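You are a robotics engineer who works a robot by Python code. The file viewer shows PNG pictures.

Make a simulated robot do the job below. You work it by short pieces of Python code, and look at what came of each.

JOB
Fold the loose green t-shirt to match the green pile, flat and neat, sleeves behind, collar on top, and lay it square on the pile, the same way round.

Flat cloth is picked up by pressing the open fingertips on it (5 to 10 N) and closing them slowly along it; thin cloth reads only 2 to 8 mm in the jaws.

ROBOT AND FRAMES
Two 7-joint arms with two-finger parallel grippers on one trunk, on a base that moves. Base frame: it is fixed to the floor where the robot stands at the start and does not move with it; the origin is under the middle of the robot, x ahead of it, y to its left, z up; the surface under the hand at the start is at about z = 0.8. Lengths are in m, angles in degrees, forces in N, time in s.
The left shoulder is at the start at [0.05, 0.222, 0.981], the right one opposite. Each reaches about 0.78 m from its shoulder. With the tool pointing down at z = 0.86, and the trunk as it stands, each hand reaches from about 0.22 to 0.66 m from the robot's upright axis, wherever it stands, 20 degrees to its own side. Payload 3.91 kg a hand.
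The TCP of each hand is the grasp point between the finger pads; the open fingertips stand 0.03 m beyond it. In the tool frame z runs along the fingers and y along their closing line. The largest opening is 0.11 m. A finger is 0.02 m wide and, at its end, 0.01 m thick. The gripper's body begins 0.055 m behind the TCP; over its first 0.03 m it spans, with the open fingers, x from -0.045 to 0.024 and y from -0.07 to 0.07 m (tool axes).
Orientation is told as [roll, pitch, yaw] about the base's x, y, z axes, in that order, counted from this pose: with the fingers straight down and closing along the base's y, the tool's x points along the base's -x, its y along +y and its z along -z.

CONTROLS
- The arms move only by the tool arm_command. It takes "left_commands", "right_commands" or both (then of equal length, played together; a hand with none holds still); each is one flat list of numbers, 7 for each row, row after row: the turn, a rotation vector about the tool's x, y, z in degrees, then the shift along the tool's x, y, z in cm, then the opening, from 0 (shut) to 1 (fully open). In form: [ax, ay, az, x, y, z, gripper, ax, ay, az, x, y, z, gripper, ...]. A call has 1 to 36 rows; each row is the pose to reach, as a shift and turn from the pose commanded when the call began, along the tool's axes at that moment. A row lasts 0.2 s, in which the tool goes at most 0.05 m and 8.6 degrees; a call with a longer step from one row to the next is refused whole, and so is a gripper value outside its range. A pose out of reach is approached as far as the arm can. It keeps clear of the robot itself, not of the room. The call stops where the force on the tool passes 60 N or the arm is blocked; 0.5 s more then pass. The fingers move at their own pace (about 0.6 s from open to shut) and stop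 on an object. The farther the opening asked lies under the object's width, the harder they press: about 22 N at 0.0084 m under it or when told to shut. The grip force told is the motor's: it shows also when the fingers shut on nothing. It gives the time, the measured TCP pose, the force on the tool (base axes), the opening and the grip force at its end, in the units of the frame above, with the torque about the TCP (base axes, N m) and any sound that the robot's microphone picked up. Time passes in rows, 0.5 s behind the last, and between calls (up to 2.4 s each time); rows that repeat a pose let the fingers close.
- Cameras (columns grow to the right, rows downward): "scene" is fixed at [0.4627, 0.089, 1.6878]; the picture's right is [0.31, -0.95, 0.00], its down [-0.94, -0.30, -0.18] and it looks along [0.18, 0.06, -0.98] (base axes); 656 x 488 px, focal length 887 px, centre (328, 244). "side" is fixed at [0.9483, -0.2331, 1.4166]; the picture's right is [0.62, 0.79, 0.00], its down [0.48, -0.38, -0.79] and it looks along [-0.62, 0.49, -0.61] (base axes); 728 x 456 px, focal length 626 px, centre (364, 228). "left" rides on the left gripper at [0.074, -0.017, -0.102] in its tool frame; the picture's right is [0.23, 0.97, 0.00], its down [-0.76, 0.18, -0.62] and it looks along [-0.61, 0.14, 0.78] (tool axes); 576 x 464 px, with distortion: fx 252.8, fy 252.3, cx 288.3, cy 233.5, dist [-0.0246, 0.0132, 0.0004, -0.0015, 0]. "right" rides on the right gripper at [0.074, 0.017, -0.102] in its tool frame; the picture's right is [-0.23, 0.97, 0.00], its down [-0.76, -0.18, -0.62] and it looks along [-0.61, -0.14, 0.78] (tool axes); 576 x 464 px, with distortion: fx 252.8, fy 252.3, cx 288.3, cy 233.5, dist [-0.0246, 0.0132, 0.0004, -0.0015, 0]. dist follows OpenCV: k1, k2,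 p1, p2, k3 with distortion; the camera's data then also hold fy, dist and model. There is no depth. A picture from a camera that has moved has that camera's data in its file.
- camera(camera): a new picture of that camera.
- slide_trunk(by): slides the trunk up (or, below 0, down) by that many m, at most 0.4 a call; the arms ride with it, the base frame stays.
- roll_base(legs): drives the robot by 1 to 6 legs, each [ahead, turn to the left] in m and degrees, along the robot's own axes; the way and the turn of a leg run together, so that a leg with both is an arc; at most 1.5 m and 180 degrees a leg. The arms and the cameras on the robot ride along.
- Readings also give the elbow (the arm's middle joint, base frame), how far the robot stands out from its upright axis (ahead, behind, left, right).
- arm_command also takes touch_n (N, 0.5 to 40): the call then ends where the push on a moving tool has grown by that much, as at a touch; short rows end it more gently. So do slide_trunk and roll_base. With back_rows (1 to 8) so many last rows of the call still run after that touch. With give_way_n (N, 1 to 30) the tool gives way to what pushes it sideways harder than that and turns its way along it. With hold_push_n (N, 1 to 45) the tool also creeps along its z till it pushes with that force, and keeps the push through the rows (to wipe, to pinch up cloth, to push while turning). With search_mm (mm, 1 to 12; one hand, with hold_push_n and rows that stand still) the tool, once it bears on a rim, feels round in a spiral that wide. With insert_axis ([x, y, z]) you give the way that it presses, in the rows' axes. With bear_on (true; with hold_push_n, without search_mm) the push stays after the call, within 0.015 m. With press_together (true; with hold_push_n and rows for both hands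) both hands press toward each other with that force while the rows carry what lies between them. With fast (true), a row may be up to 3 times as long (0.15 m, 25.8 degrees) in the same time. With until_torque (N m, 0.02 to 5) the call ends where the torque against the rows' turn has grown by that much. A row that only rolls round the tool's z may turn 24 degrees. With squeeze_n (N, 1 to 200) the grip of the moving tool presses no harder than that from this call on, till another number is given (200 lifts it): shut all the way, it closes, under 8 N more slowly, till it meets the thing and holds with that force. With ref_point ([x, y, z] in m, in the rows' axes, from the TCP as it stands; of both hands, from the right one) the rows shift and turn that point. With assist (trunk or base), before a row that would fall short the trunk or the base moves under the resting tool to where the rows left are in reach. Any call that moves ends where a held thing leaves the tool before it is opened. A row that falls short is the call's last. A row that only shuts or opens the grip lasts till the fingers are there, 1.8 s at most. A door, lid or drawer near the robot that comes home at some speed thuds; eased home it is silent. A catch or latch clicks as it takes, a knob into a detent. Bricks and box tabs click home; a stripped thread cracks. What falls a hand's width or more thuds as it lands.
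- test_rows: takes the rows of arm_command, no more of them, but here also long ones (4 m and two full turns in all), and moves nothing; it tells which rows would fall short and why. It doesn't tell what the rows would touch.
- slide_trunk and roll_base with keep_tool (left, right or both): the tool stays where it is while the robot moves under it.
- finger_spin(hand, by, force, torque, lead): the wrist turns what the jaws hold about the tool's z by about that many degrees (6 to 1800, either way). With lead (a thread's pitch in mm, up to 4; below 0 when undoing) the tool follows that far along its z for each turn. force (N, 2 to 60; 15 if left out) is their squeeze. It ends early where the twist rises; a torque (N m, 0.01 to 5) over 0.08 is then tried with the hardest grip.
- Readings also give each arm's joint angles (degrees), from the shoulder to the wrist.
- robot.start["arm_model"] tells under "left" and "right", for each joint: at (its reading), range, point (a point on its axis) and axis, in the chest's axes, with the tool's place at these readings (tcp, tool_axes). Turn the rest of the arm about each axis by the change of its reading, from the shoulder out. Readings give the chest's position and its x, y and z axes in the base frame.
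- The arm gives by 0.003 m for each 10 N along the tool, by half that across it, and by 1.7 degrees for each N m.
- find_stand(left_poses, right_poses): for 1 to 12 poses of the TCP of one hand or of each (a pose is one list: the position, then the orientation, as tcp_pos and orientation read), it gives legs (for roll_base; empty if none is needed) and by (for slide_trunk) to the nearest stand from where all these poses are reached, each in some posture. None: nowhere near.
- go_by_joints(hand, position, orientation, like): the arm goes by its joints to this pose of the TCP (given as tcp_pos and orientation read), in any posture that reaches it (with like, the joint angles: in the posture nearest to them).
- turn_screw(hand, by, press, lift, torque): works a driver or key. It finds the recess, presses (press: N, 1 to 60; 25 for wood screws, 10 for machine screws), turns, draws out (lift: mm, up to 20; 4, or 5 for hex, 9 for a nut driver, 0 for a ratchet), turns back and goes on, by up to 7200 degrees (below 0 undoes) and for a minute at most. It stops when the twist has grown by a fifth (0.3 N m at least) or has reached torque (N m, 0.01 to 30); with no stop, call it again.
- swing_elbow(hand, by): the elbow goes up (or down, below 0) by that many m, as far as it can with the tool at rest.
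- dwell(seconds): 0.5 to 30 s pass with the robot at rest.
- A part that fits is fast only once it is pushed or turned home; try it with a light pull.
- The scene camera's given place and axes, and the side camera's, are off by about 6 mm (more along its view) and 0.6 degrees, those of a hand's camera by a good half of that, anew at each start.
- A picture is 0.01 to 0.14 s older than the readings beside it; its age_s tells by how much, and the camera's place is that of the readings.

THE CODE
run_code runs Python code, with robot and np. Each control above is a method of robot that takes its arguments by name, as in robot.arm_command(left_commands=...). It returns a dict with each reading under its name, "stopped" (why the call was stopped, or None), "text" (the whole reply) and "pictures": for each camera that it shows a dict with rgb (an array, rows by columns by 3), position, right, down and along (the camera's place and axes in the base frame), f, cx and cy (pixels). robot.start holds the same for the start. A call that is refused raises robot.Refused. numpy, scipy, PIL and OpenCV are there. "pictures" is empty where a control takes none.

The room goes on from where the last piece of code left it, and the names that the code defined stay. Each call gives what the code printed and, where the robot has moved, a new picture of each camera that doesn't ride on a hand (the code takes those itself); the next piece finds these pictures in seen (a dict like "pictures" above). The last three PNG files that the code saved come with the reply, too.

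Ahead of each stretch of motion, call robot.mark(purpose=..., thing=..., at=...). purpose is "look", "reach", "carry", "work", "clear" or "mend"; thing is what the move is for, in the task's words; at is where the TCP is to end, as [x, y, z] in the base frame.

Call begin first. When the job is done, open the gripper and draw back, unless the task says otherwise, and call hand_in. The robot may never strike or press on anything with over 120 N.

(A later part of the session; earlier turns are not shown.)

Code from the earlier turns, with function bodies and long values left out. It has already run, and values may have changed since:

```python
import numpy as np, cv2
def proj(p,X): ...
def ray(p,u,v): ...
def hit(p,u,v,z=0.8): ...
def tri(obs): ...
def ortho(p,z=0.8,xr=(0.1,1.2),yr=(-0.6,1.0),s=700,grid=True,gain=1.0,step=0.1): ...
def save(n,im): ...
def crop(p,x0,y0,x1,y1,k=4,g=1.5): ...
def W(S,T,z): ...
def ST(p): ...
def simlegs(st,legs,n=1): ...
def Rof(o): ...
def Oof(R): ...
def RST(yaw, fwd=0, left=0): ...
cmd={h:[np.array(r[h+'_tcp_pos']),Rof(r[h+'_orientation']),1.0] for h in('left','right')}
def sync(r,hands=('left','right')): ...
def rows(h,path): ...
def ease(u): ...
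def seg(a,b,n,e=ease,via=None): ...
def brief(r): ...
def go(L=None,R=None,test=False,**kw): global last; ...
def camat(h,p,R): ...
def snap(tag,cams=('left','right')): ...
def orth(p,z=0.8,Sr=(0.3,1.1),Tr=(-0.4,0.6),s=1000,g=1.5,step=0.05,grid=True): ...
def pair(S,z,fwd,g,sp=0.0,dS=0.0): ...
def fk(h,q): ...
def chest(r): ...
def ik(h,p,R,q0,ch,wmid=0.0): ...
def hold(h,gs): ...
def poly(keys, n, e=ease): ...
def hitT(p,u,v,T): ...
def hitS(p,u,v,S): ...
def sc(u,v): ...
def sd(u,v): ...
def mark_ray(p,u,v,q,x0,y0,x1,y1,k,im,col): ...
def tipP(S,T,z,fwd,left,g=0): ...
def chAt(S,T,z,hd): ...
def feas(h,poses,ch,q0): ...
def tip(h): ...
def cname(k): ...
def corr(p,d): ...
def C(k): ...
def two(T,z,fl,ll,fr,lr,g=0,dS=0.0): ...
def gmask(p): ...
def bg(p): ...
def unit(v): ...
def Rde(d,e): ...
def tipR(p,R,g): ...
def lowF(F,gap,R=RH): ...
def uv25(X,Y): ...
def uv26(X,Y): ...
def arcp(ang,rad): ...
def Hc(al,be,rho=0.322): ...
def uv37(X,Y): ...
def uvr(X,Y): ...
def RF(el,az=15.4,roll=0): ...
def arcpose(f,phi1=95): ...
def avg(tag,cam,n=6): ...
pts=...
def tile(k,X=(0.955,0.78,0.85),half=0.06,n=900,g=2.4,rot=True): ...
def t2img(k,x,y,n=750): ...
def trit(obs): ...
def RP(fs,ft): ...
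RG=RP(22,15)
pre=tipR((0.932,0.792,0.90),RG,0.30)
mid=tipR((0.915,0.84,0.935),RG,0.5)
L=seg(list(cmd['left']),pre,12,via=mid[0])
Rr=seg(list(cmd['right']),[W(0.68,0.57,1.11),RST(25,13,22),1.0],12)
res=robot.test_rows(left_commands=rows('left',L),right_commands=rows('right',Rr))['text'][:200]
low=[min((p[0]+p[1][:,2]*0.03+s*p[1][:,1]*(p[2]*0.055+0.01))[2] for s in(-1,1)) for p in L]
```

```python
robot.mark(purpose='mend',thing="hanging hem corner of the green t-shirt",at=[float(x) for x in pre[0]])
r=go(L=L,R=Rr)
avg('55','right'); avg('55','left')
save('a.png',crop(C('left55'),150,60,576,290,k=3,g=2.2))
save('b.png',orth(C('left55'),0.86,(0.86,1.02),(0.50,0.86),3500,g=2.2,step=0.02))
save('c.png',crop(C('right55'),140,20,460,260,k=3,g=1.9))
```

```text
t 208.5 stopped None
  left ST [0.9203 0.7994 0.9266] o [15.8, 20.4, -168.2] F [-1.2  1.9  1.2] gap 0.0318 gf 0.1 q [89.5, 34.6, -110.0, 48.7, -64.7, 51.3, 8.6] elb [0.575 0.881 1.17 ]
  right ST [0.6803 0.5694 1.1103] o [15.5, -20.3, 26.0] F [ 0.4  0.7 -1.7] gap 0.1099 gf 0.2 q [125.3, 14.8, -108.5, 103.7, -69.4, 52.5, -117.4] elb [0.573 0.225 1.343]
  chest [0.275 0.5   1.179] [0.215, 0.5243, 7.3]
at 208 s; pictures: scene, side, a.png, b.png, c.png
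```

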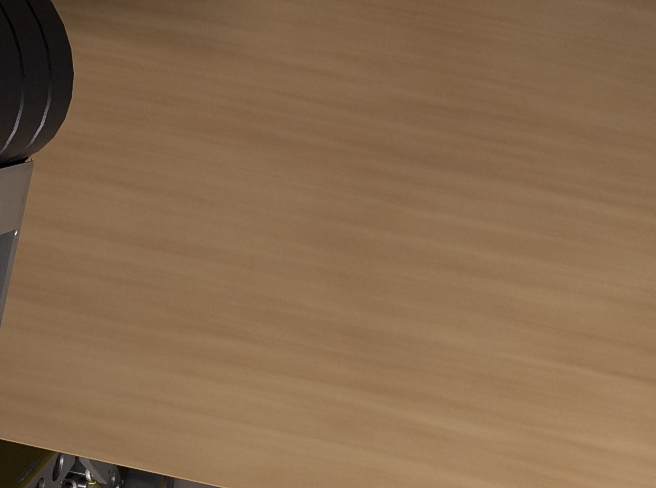

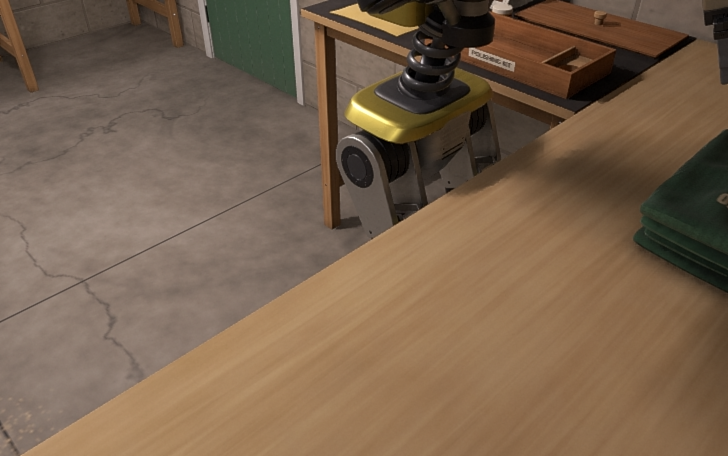

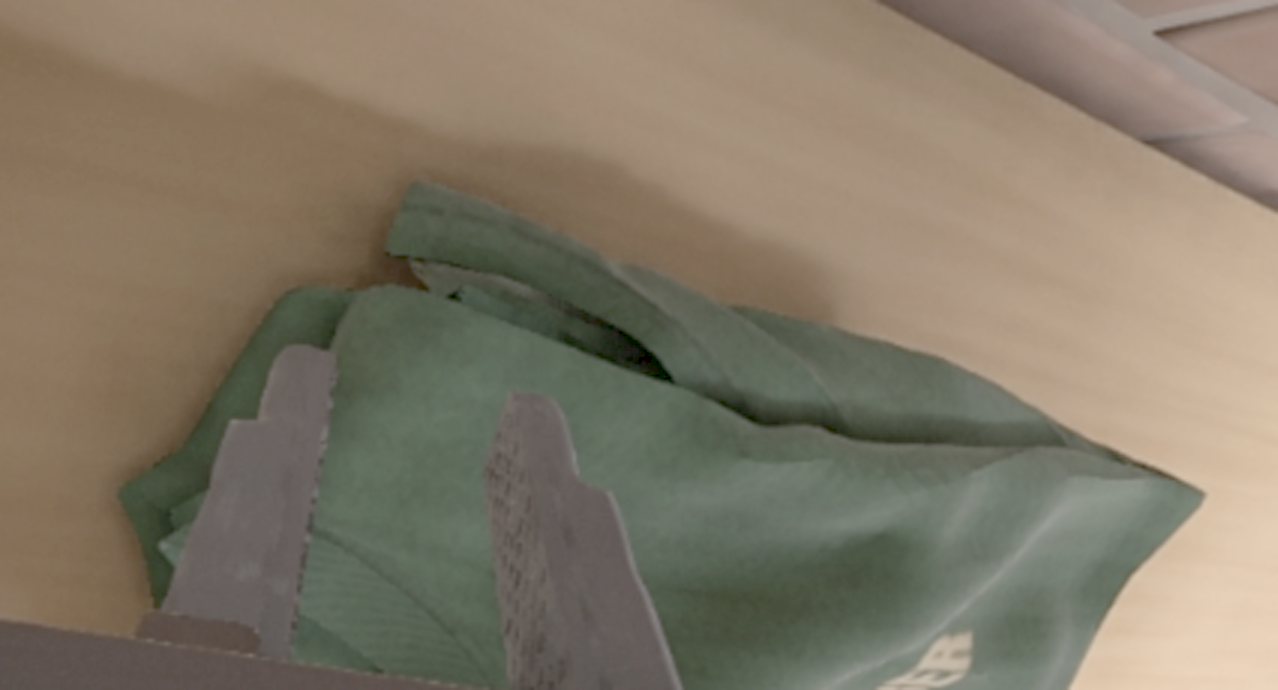

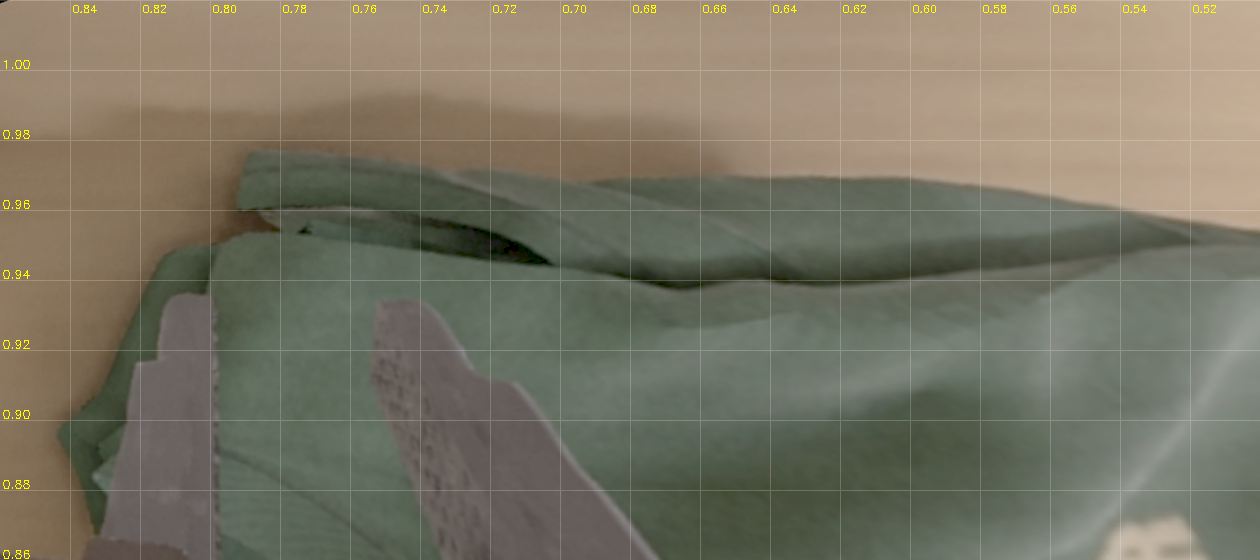

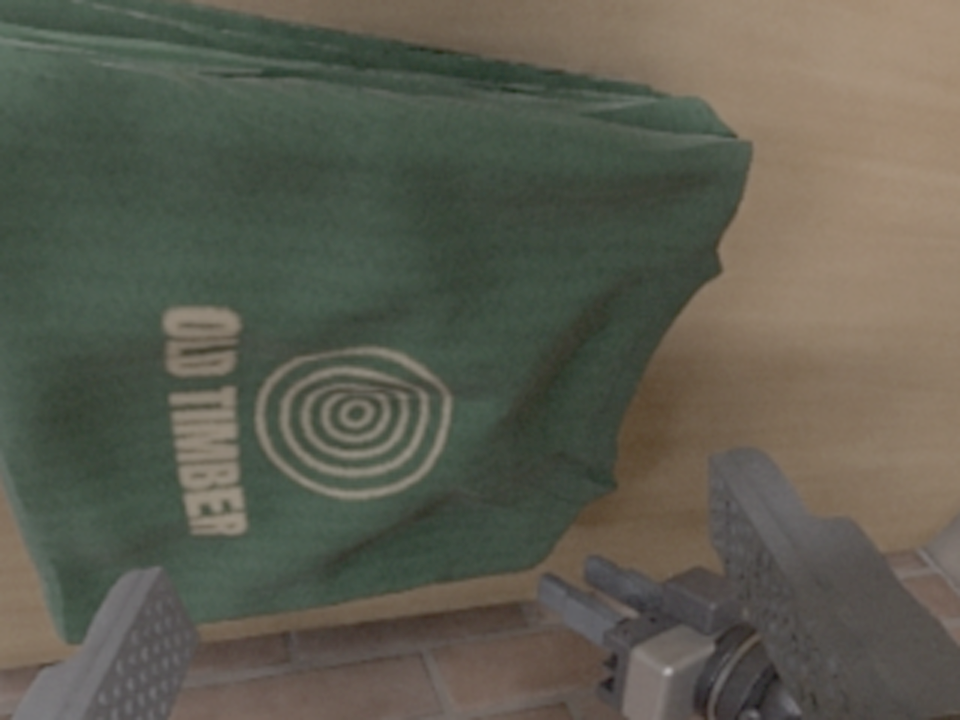

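```python
c5=C('left55'); c4=C('left54')
im,M=tile('left54',X=(0.94,0.79,0.855),half=0.06,n=1000); im=im.copy()
Mi=cv2.invertAffineTransform(M)
cols={0.845:(255,0,0),0.855:(255,255,0),0.865:(0,255,255),0.875:(255,0,255)}
for (x,y) in [(335,345),(345,310),(372,287),(420,290),(520,330),(670,382),(310,525)]:
    out=[]
    for z,col in cols.items():
        X=np.array(hit(c5,150+x/3,60+y/3,z)); 
        Xs=X if abs(X[0]-0.94)<0.07 else ST(X)
        out.append(np.round(Xs,3).tolist())
        uv=np.array(proj(c4,W(*Xs))).ravel(); q=Mi[:,:2]@uv+Mi[:,2]
        cv2.circle(im,(int(q[0]),int(q[1])),4,col,-1)
    print((x,y),out)
save('a.png',im)
save('b.png',crop(c5,220,105,420,245,k=6,g=2.2))
```

```text
(335, 345) [[0.936, 0.796, 0.845], [0.937, 0.798, 0.855], [0.938, 0.801, 0.865], [0.939, 0.804, 0.875]]
(345, 310) [[0.945, 0.795, 0.845], [0.945, 0.797, 0.855], [0.946, 0.8, 0.865], [0.946, 0.803, 0.875]]
(372, 287) [[0.952, 0.789, 0.845], [0.952, 0.792, 0.855], [0.952, 0.795, 0.865], [0.952, 0.798, 0.875]]
(420, 290) [[0.954, 0.776, 0.845], [0.954, 0.78, 0.855], [0.954, 0.783, 0.865], [0.953, 0.787, 0.875]]
(520, 330) [[0.949, 0.745, 0.845], [0.949, 0.751, 0.855], [0.949, 0.756, 0.865], [0.95, 0.761, 0.875]]
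(670, 382) [[0.943, 0.691, 0.845], [0.944, 0.699, 0.855], [0.944, 0.707, 0.865], [0.945, 0.715, 0.875]]
(310, 525) [[0.887, 0.794, 0.845], [0.89, 0.796, 0.855], [0.894, 0.799, 0.865], [0.897, 0.802, 0.875]]
at 208 s; pictures: a.png, b.png
```

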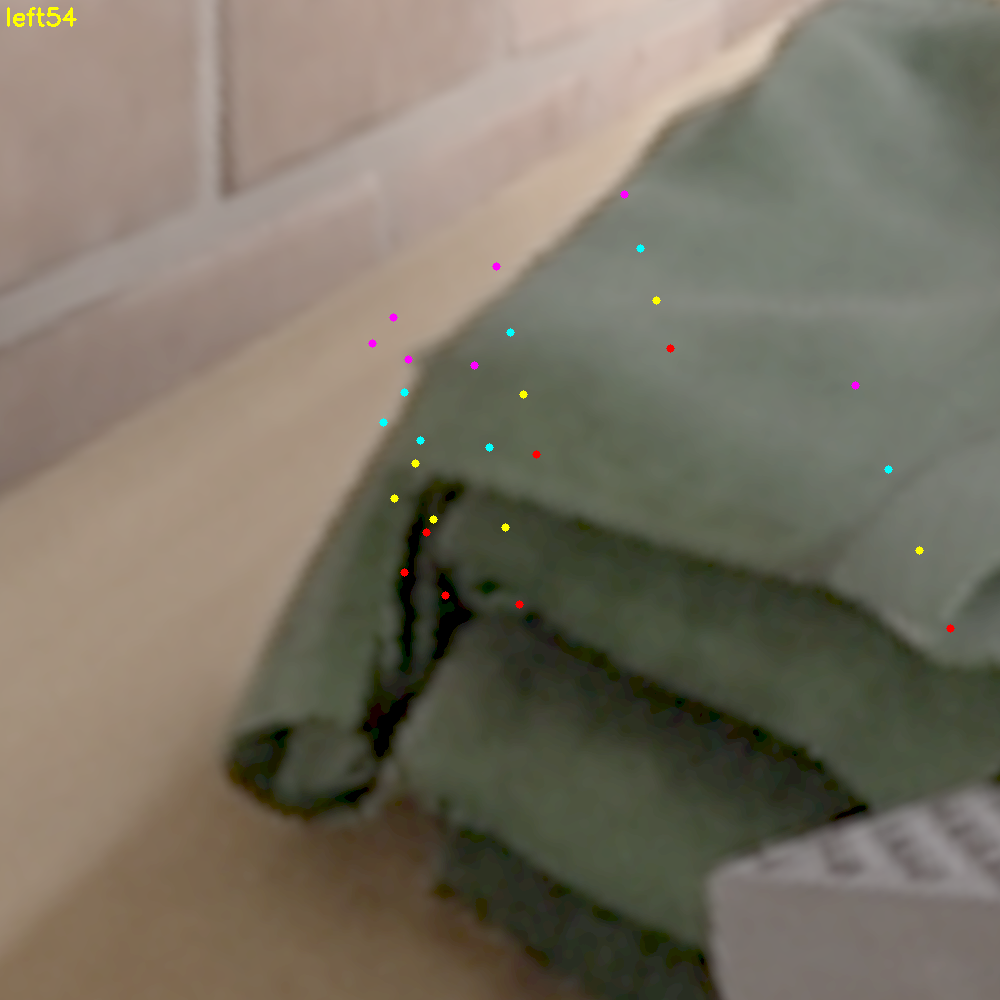

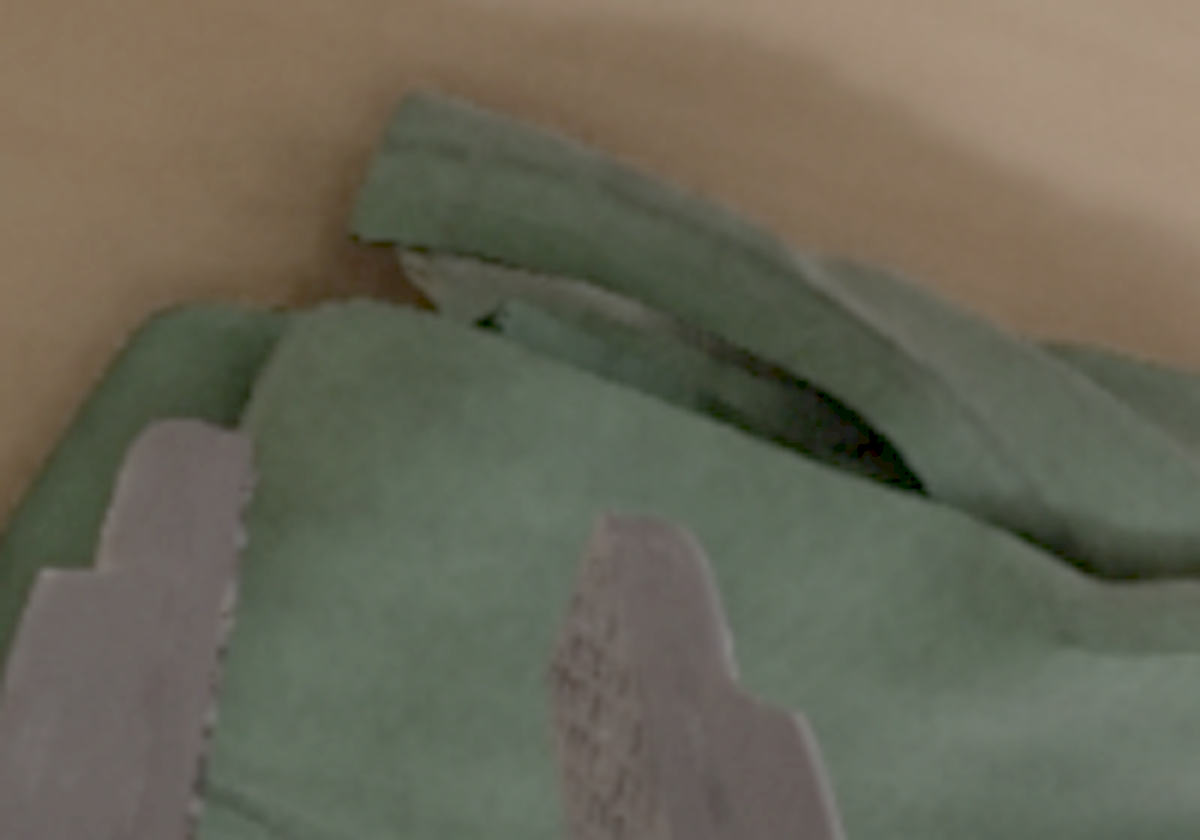

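```python
a=list(cmd['left']); b=tipR((0.940,0.7945,0.8595),RG,0.19)
L=seg(a,b,6)
for g in [0.13,0.07,0,0,0]:
    L.append([b[0].copy(),RG,g])
res=robot.test_rows(left_commands=rows('left',L))['text'][:200];print(res)
robot.mark(purpose='mend',thing="far shoulder of the green t-shirt",at=[float(x) for x in b[0]])
r=go(L=L)
avg('56','left',3); snap('56',['right'])
save('a.png',crop(C('left56'),150,60,576,290,k=3,g=2.2))
save('c.png',crop(C('right56'),140,20,460,260,k=3,g=1.9))
```

```text
every row is in reach
t 216.1 stopped None
  left ST [0.9297 0.8043 0.8904] o [16.1, 20.6, -167.8] F [-0.1  5.2  8.9] gap 0.0088 gf 5.0 q [83.3, 30.1, -107.2, 38.4, -62.2, 50.3, 2.0] elb [0.584 0.861 1.142]
  right ST [0.6796 0.5695 1.1106] o [15.5, -20.3, 26.0] F [ 0.4  0.5 -1.7] gap 0.1099 gf 0.0 q [125.3, 14.7, -108.5, 103.6, -69.3, 52.5, -117.4] elb [0.573 0.225 1.343]
  chest [0.275 0.5   1.179] [0.215, 0.5243, 7.3]
at 216 s; pictures: scene, side, a.png, c.png
```

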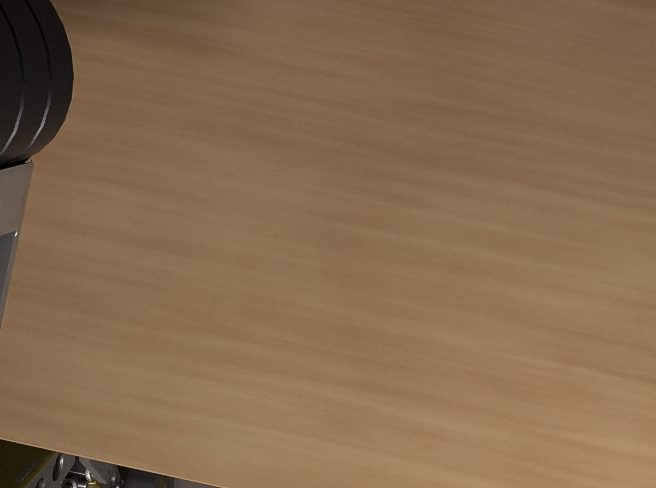

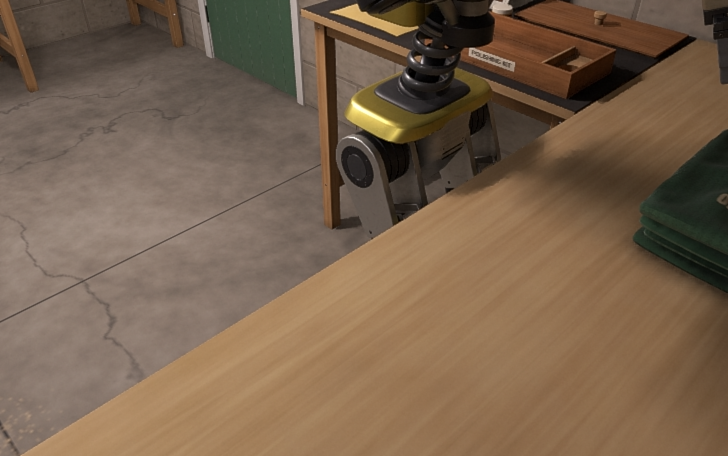

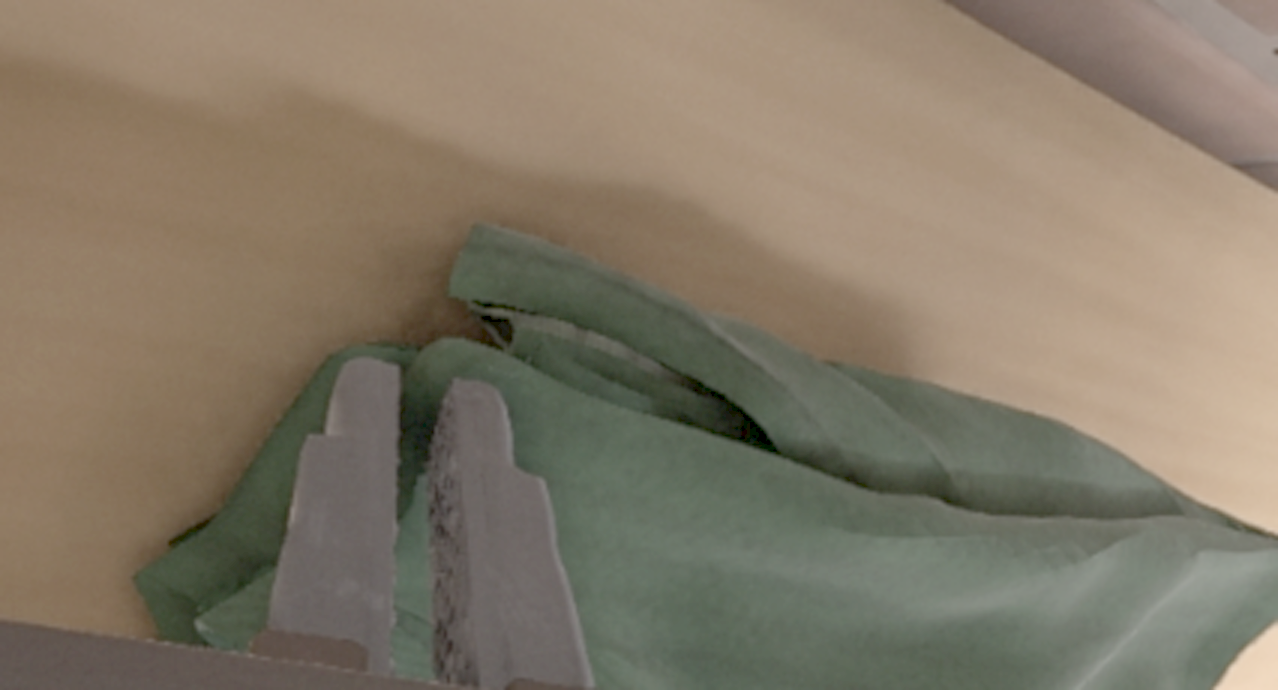

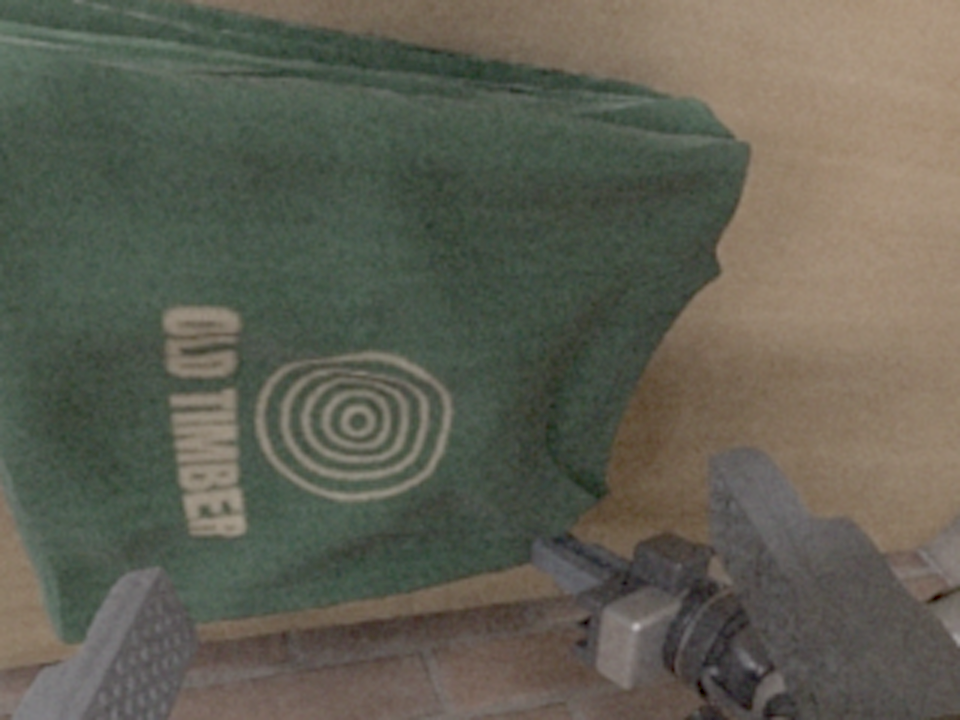

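```python
a=list(cmd['left']); b=tipR((0.940,0.7955,0.869),RG,0.0)
L=seg(a,b,3)+[b]
robot.mark(purpose='mend',thing="far shoulder of the green t-shirt",at=[float(x) for x in b[0]])
r=go(L=L)
avg('57','left',3); snap('57',['right'])
save('a.png',crop(C('left57'),150,60,576,290,k=3,g=2.2))
save('b.png',crop(C('left57'),240,120,360,260,k=7,g=2.2))
```

```text
t 217.3 stopped None
  left ST [0.9284 0.8034 0.8963] o [16.0, 20.2, -168.0] F [-0.1  2.3  3.1] gap 0.0028 gf 18.3 q [84.3, 30.7, -107.5, 39.8, -62.6, 51.0, 2.9] elb [0.583 0.863 1.147]
  right ST [0.6801 0.5695 1.1105] o [15.5, -20.3, 26.0] F [ 0.5  0.6 -1.7] gap 0.1099 gf 0.1 q [125.3, 14.7, -108.4, 103.6, -69.3, 52.5, -117.4] elb [0.573 0.225 1.343]
  chest [0.275 0.5   1.179] [0.215, 0.5243, 7.2]
at 217 s; pictures: scene, side, a.png, b.png
```

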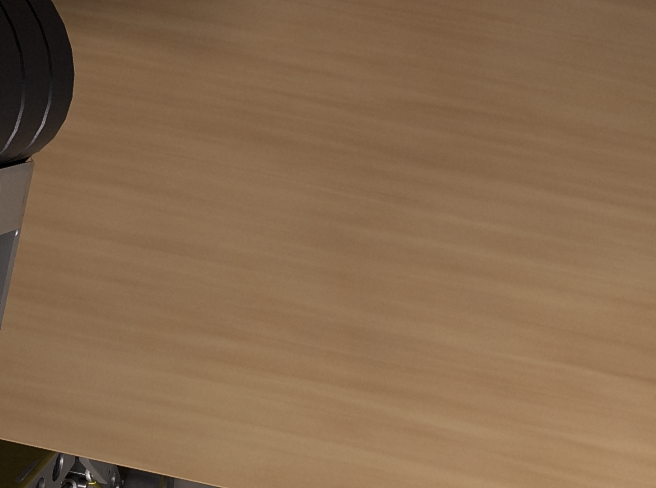

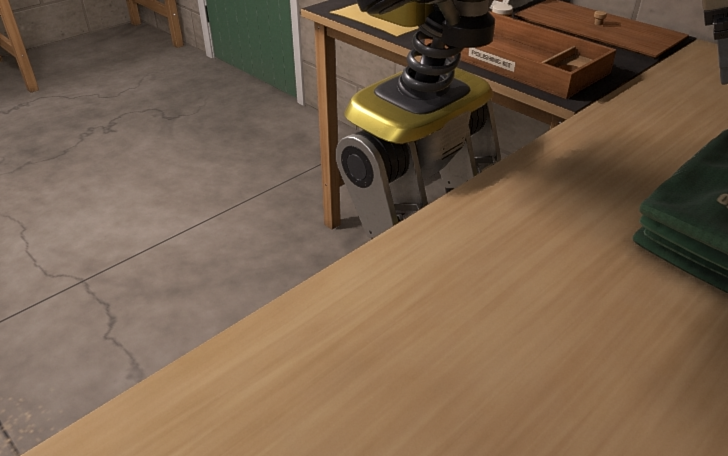

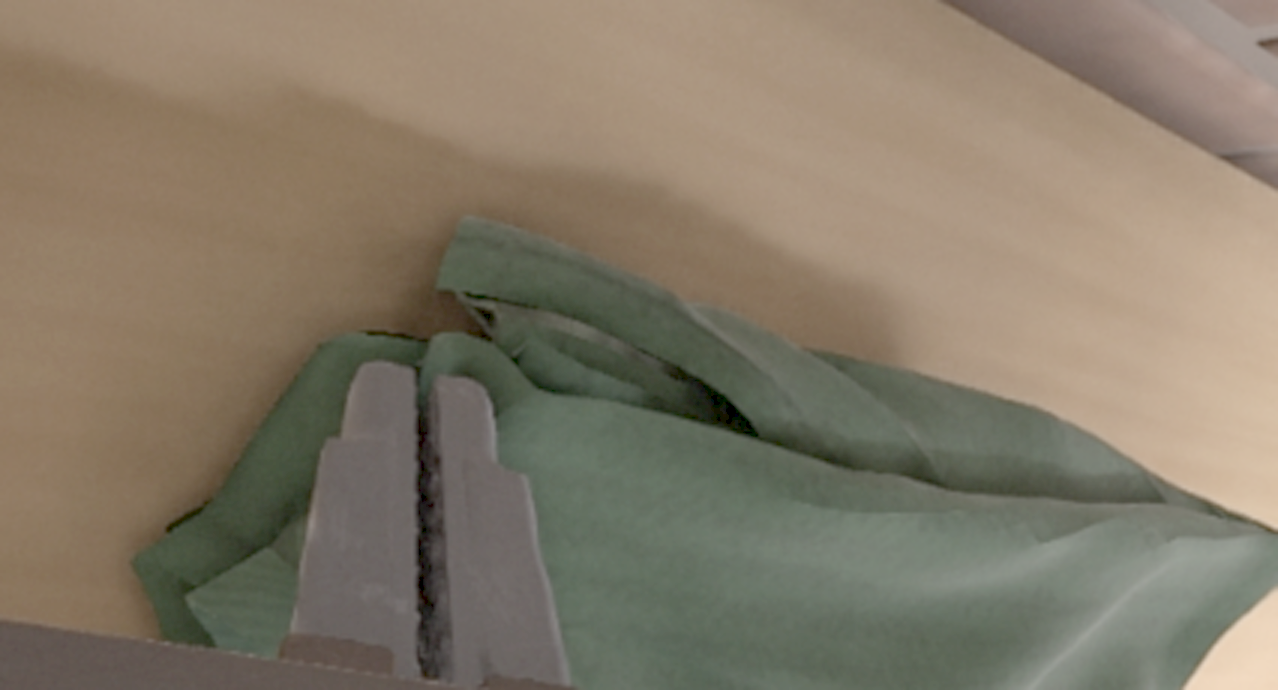

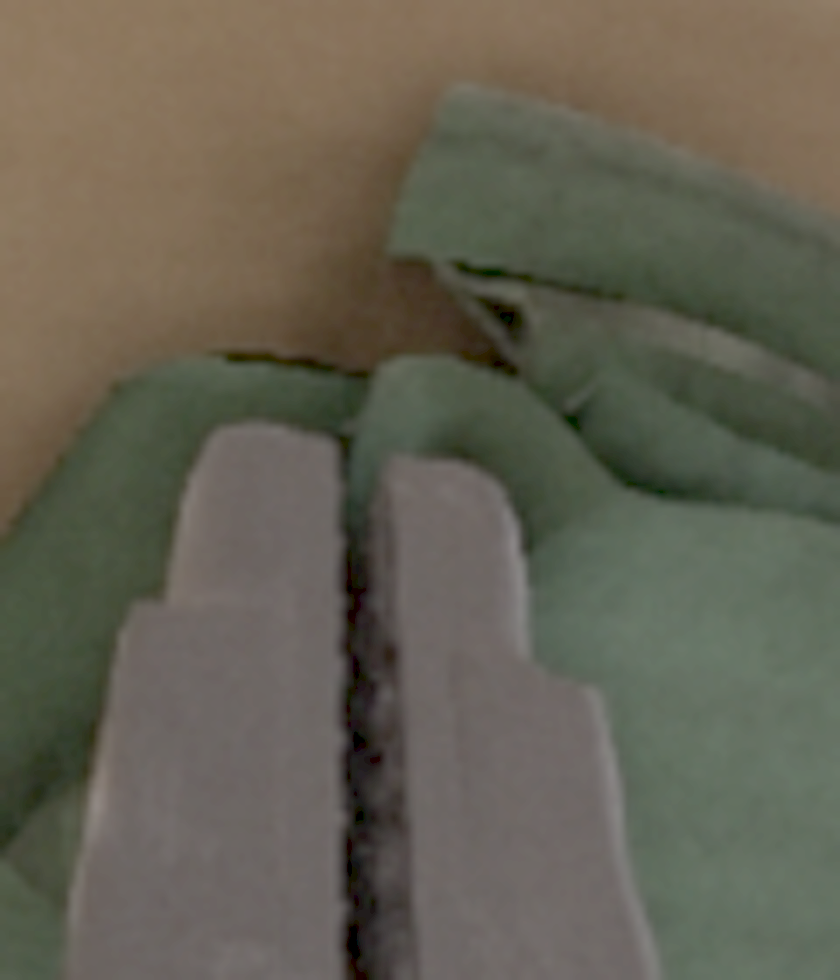

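```python
from scipy.spatial.transform import Rotation as Rot_
def slerpR(Ra,Rb,f):
    return Ra@Rot_.from_rotvec(Rot_.from_matrix(Ra.T@Rb).as_rotvec()*f).as_matrix()
footF=np.array([0.806,0.713,0.872]); nF=np.array([0.851,0.526,0])
def Gf(ph,r=0.152):
    ph=np.radians(ph); return footF+r*(np.cos(ph)*nF+np.array([0,0,np.sin(ph)]))
t0=np.array(tip('left'))
Rb=RF(40,35)
L=[]
for t in np.linspace(0,1,10)[1:]:
    f=ease(t); X=Gf(28*f)+(t0-Gf(0))*(1-f)
    L.append(tipR(tuple(X),slerpR(RG,Rb,f),0.0))
res=robot.test_rows(left_commands=rows('left',L))['text'][:200];print(res)
if 'every row is in reach' in res:
    robot.mark(purpose='mend',thing="far shoulder of the green t-shirt",at=[float(x) for x in L[-1][0]])
    r=go(L=L)
    avg('58','left',3); snap('58',['right'])
    print(tip('left'))
    save('a.png',crop(C('left58'),60,20,420,290,k=3,g=2.2))
    save('c.png',crop(C('right58'),140,20,460,260,k=3,g=1.9))
```

```text
every row is in reach
t 219.8 stopped None
  left ST [0.9068 0.8024 0.9628] o [49.8, -0.4, -138.8] F [-1.9  1.9  2. ] gap 0.0024 gf 18.1 q [82.1, 44.6, -95.9, 49.6, -38.4, 52.8, 17.3] elb [0.542 0.922 1.146]
  right ST [0.6802 0.5696 1.1103] o [15.5, -20.3, 26.0] F [ 0.2  1.2 -1.4] gap 0.1099 gf 0.1 q [125.3, 14.7, -108.5, 103.7, -69.4, 52.5, -117.4] elb [0.573 0.225 1.343]
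  chest [0.275 0.5   1.179] [0.215, 0.5243, 7.2]
[0.92021104 0.78359343 0.94335968]
at 220 s; pictures: scene, side, a.png, c.png
```

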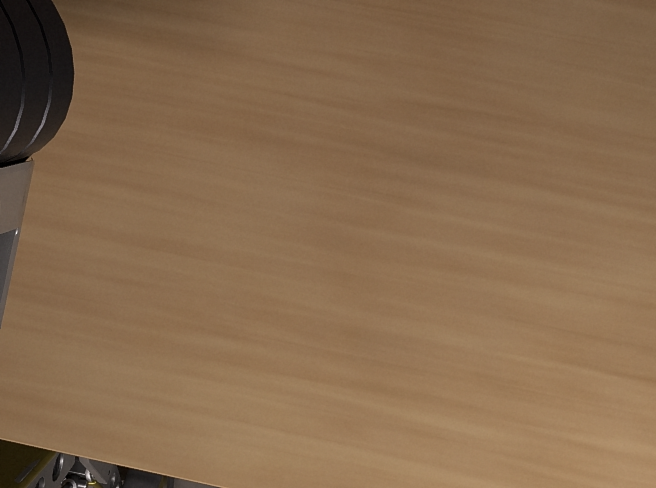

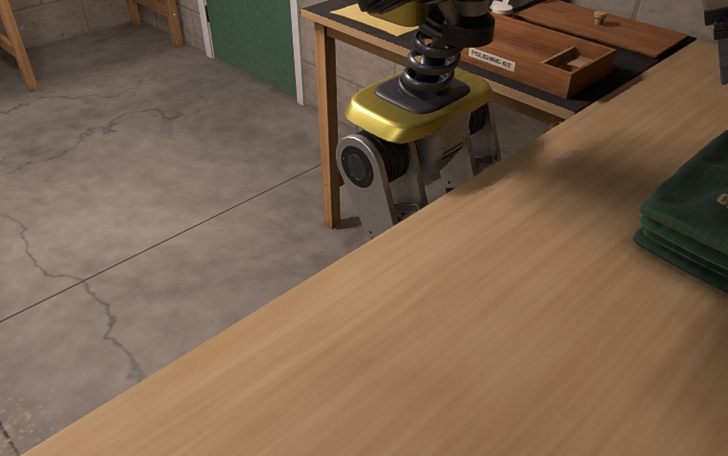

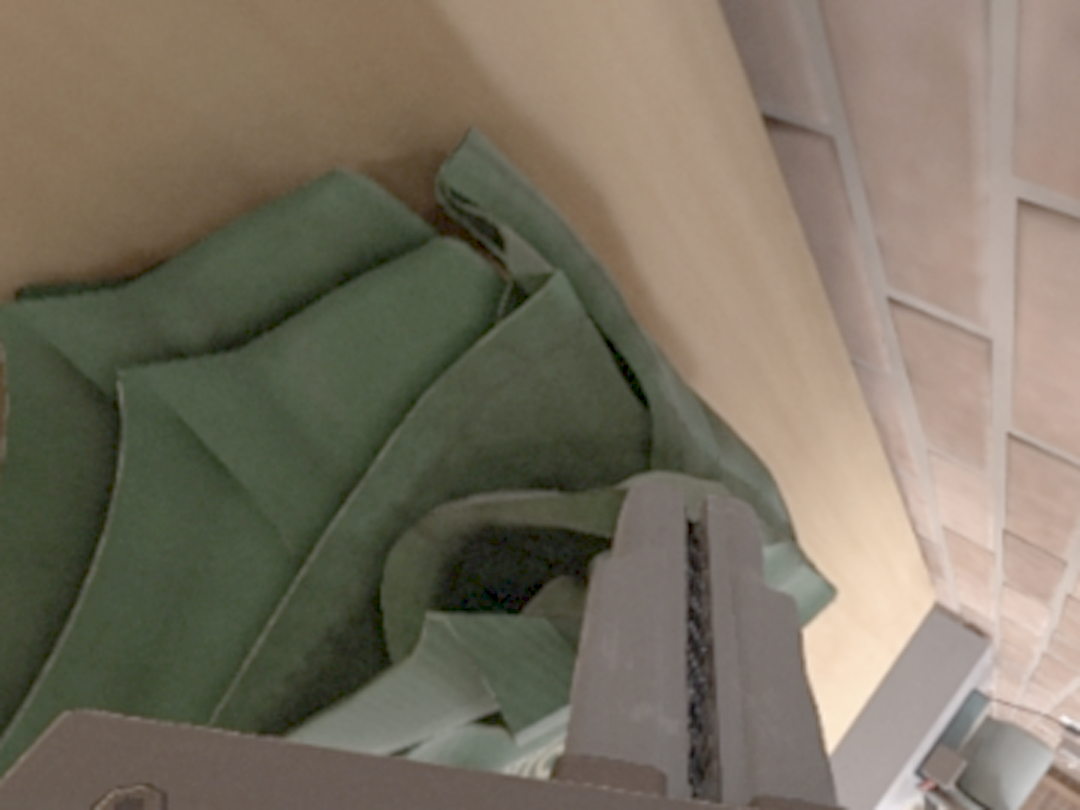

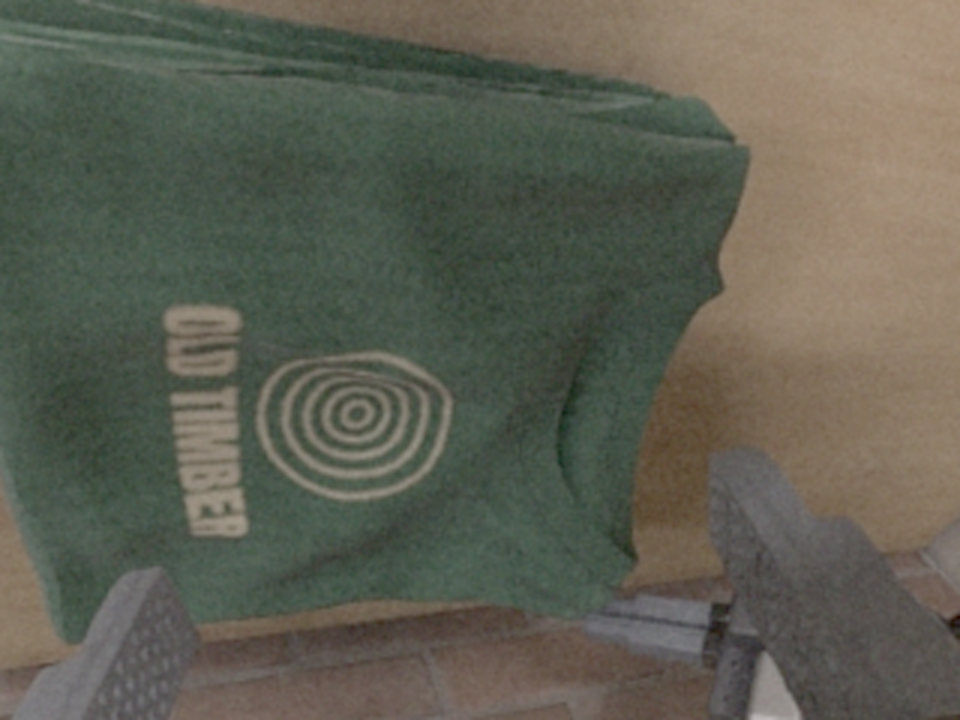

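```python
Rtop=RF(28,30)
Ra=cmd['left'][1].copy()
n=16
L=[]
for t in np.linspace(0,1,n+1)[1:]:
    f=ease(t); L.append(tipR(tuple(Gf(28+(108-28)*f)),slerpR(Ra,Rtop,f),0.0))
G=Gf(108); Af=np.array([0.955,0.472,0.876]); eF=unit(Af-G)
H=G+0.055*eF
dR=unit(np.array([0.10,0.60,-0.80])); dR=unit(dR-eF*(dR@eF))
RR=Rde(dR,eF)
print(G,H,dR,eF)
preR=tipR(tuple(H-0.085*dR),RR,0.6)
Rr=seg(list(cmd['right']),preR,n)
try:
    print(robot.test_rows(left_commands=rows('left',L),right_commands=rows('right',Rr))['text'][:500])
    Rr2=Rr+seg(preR,tipR(tuple(H+0.02*dR),RR,0.4),6)
    print(robot.test_rows(left_commands=rows('left',L+[L[-1]]*6),right_commands=rows('right',Rr2))['text'][:500])
except Exception as ex: print(ex)
c=camat('right',preR[0],preR[1]); print(np.round(ST(c['position']),3),{k:tuple(np.round(np.array(proj(c,W(*v))).ravel()).astype(int).tolist()) for k,v in dict(pts,G=G,H=H).items()})
print(max(np.degrees(np.linalg.norm(Rot_.from_matrix(p[1].T@q[1]).as_rotvec())) for p,q in zip([cmd['right']]+Rr[:-1],Rr)))
```

```text
[0.76602803 0.68829347 1.01656059] [0.79853132 0.65109087 0.99238409] [ 0.09661848  0.60033318 -0.79389227] [ 0.5909688  -0.67641089 -0.43957273]
right hand would fall short: row 9, 10, 11, 12, 13, 14, 15, 16 (row 9: joint 7 at its end (1 is at the shoulder); short by 0.009 m and 8.0 degrees; another posture of the arm reaches the last pose; with assist the robot looks for a place from which the rows are in reach)
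right hand would fall short: row 9, 10, 11, 12, 13, 14, 15, 16, 17, 18, 19, 20, 21, 22 (row 9: joint 7 at its end (1 is at the shoulder); short by 0.009 m and 8.0 degrees; another posture of the arm reaches the last pose; with assist the robot looks for a place from which the rows are in reach)
[0.808 0.464 1.125] {'dog': (192, 39), 'farcol': (188, 92), 'farneck': (231, 126), 'mid': (279, 136), 'nearneck': (314, 160), 'farfold': (-2494, -11874), 'farbase': (-136, -3690), 'G': (301, 200), 'H': (288, 146)}
7.788064613446227
at 220 s; pictures: scene, side
```

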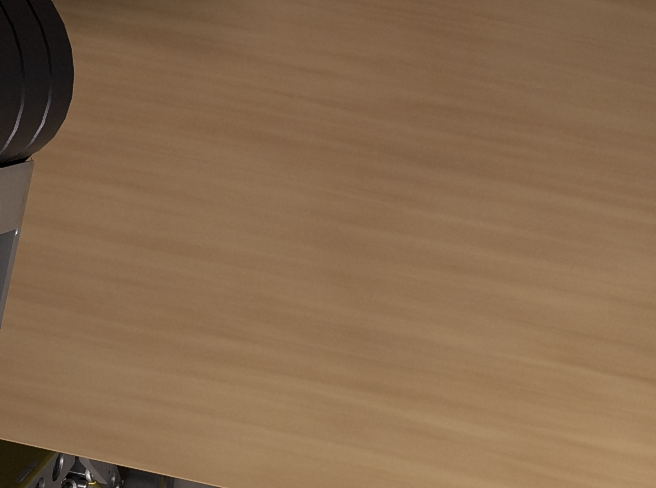

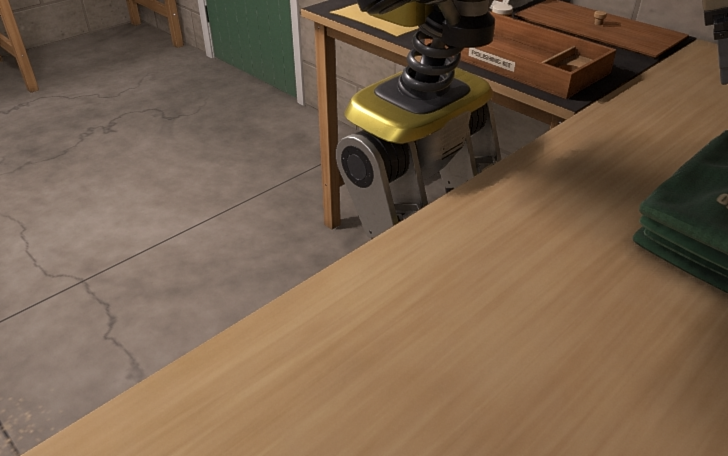

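```python
RR=Rde(dR,-eF)
preR=tipR(tuple(H-0.075*dR),RR,0.6)
Rr=seg(list(cmd['right']),preR,n)
print(robot.test_rows(left_commands=rows('left',L),right_commands=rows('right',Rr))['text'][:500])
Rr2=Rr+seg(preR,tipR(tuple(H+0.02*dR),RR,0.4),6)
print(robot.test_rows(left_commands=rows('left',L+[L[-1]]*6),right_commands=rows('right',Rr2))['text'][:500])
c=camat('right',preR[0],preR[1]); print(np.round(ST(c['position']),3),{k:tuple(np.round(np.array(proj(c,W(*v))).ravel()).astype(int).tolist()) for k,v in dict(pts,G=G,H=H).items()})
def handpts(h,p):
    pos,R,g=p; out=[]
    w=g*0.055
    for s in(-1,1):
        for x in(-0.01,0.01):
            for z in np.linspace(-0.055,0.03,6):
                for y in (w,w+0.012): out.append((x,s*y,z))
    for x in np.linspace(-0.045,0.024,4):
        for y in np.linspace(-0.07,0.07,8):
            for z in(-0.055,-0.085): out.append((x,y,z))
    for a_ in np.linspace(0,2*np.pi,12,endpoint=False):
        for z in(-0.1,-0.14,-0.19,-0.23): out.append((0.05*np.cos(a_),0.05*np.sin(a_),z))
    cy=-0.017 if h=='left' else 0.017
    for dx in(-0.02,0.025):
        for dy in(-0.025,0.025):
            for dz in(-0.03,0.01): out.append((0.074+dx,cy+dy,-0.102+dz))
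    return pos+np.array(out)@R.T
from scipy.spatial.distance import cdist
def clr(Lp,Rp): return [round(float(cdist(handpts('left',l),handpts('right',r_)).min()),3) for l,r_ in zip(Lp,Rp)]
print(clr(L+[L[-1]]*6,Rr2))
```

```text
every row is in reach
every row is in reach
[0.748 0.584 1.196] {'dog': (366, 143), 'farcol': (387, 109), 'farneck': (355, 66), 'mid': (299, 58), 'nearneck': (252, 16), 'farfold': (332, 324), 'farbase': (309, 301), 'G': (271, 75), 'H': (288, 150)}
[0.235, 0.222, 0.206, 0.187, 0.167, 0.148, 0.131, 0.117, 0.106, 0.099, 0.091, 0.08, 0.077, 0.077, 0.08, 0.081, 0.073, 0.061, 0.049, 0.044, 0.044, 0.044]
at 220 s; pictures: scene, side
```

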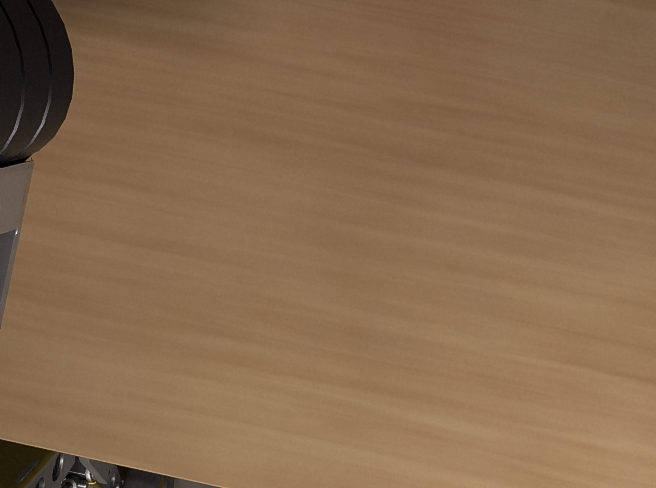

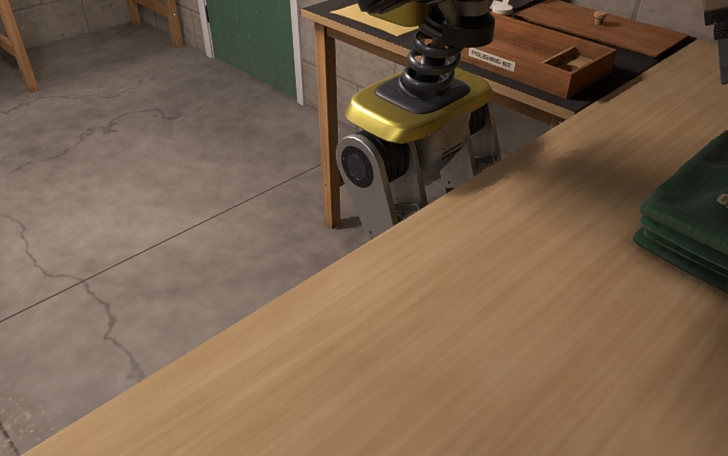

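```python
robot.mark(purpose='mend',thing="far shoulder of the green t-shirt",at=[float(x) for x in L[-1][0]])
r=go(L=L,R=Rr)
avg('59','left',3); avg('59','right',4)
print(tip('left'),tip('right'))
save('a.png',crop(C('left59'),0,0,576,330,k=2,g=2.0))
im=crop(C('right59'),120,0,480,300,k=3,g=1.9).copy()
for X in [G,H,G+0.1*eF,G+0.2*eF]:
    uv=np.array(proj(C('right59'),W(*X))).ravel(); cv2.circle(im,(int((uv[0]-120)*3),int(uv[1]*3)),4,(255,0,0),-1)
save('c.png',im)
```

```text
t 224.2 stopped None
  left ST [0.7526 0.7114 1.0305] o [61.9, 0.0, -143.8] F [-0.   2.5  0.6] gap 0.0024 gf 17.8 q [86.5, 72.5, -97.2, 108.1, -46.0, 29.8, 33.4] elb [0.425 1.003 1.17 ]
  right ST [0.7888 0.5876 1.076 ] o [28.0, 26.1, -42.5] F [ 1.   0.3 -1.3] gap 0.0648 gf 0.0 q [110.6, 12.1, -112.2, 76.6, -47.1, 44.7, -75.0] elb [0.608 0.24  1.275]
  chest [0.275 0.5   1.179] [0.215, 0.5243, 7.2]
[0.76602803 0.68829347 1.01656059] [0.79128493 0.60606589 1.05192601]
at 224 s; pictures: scene, side, a.png, c.png
```

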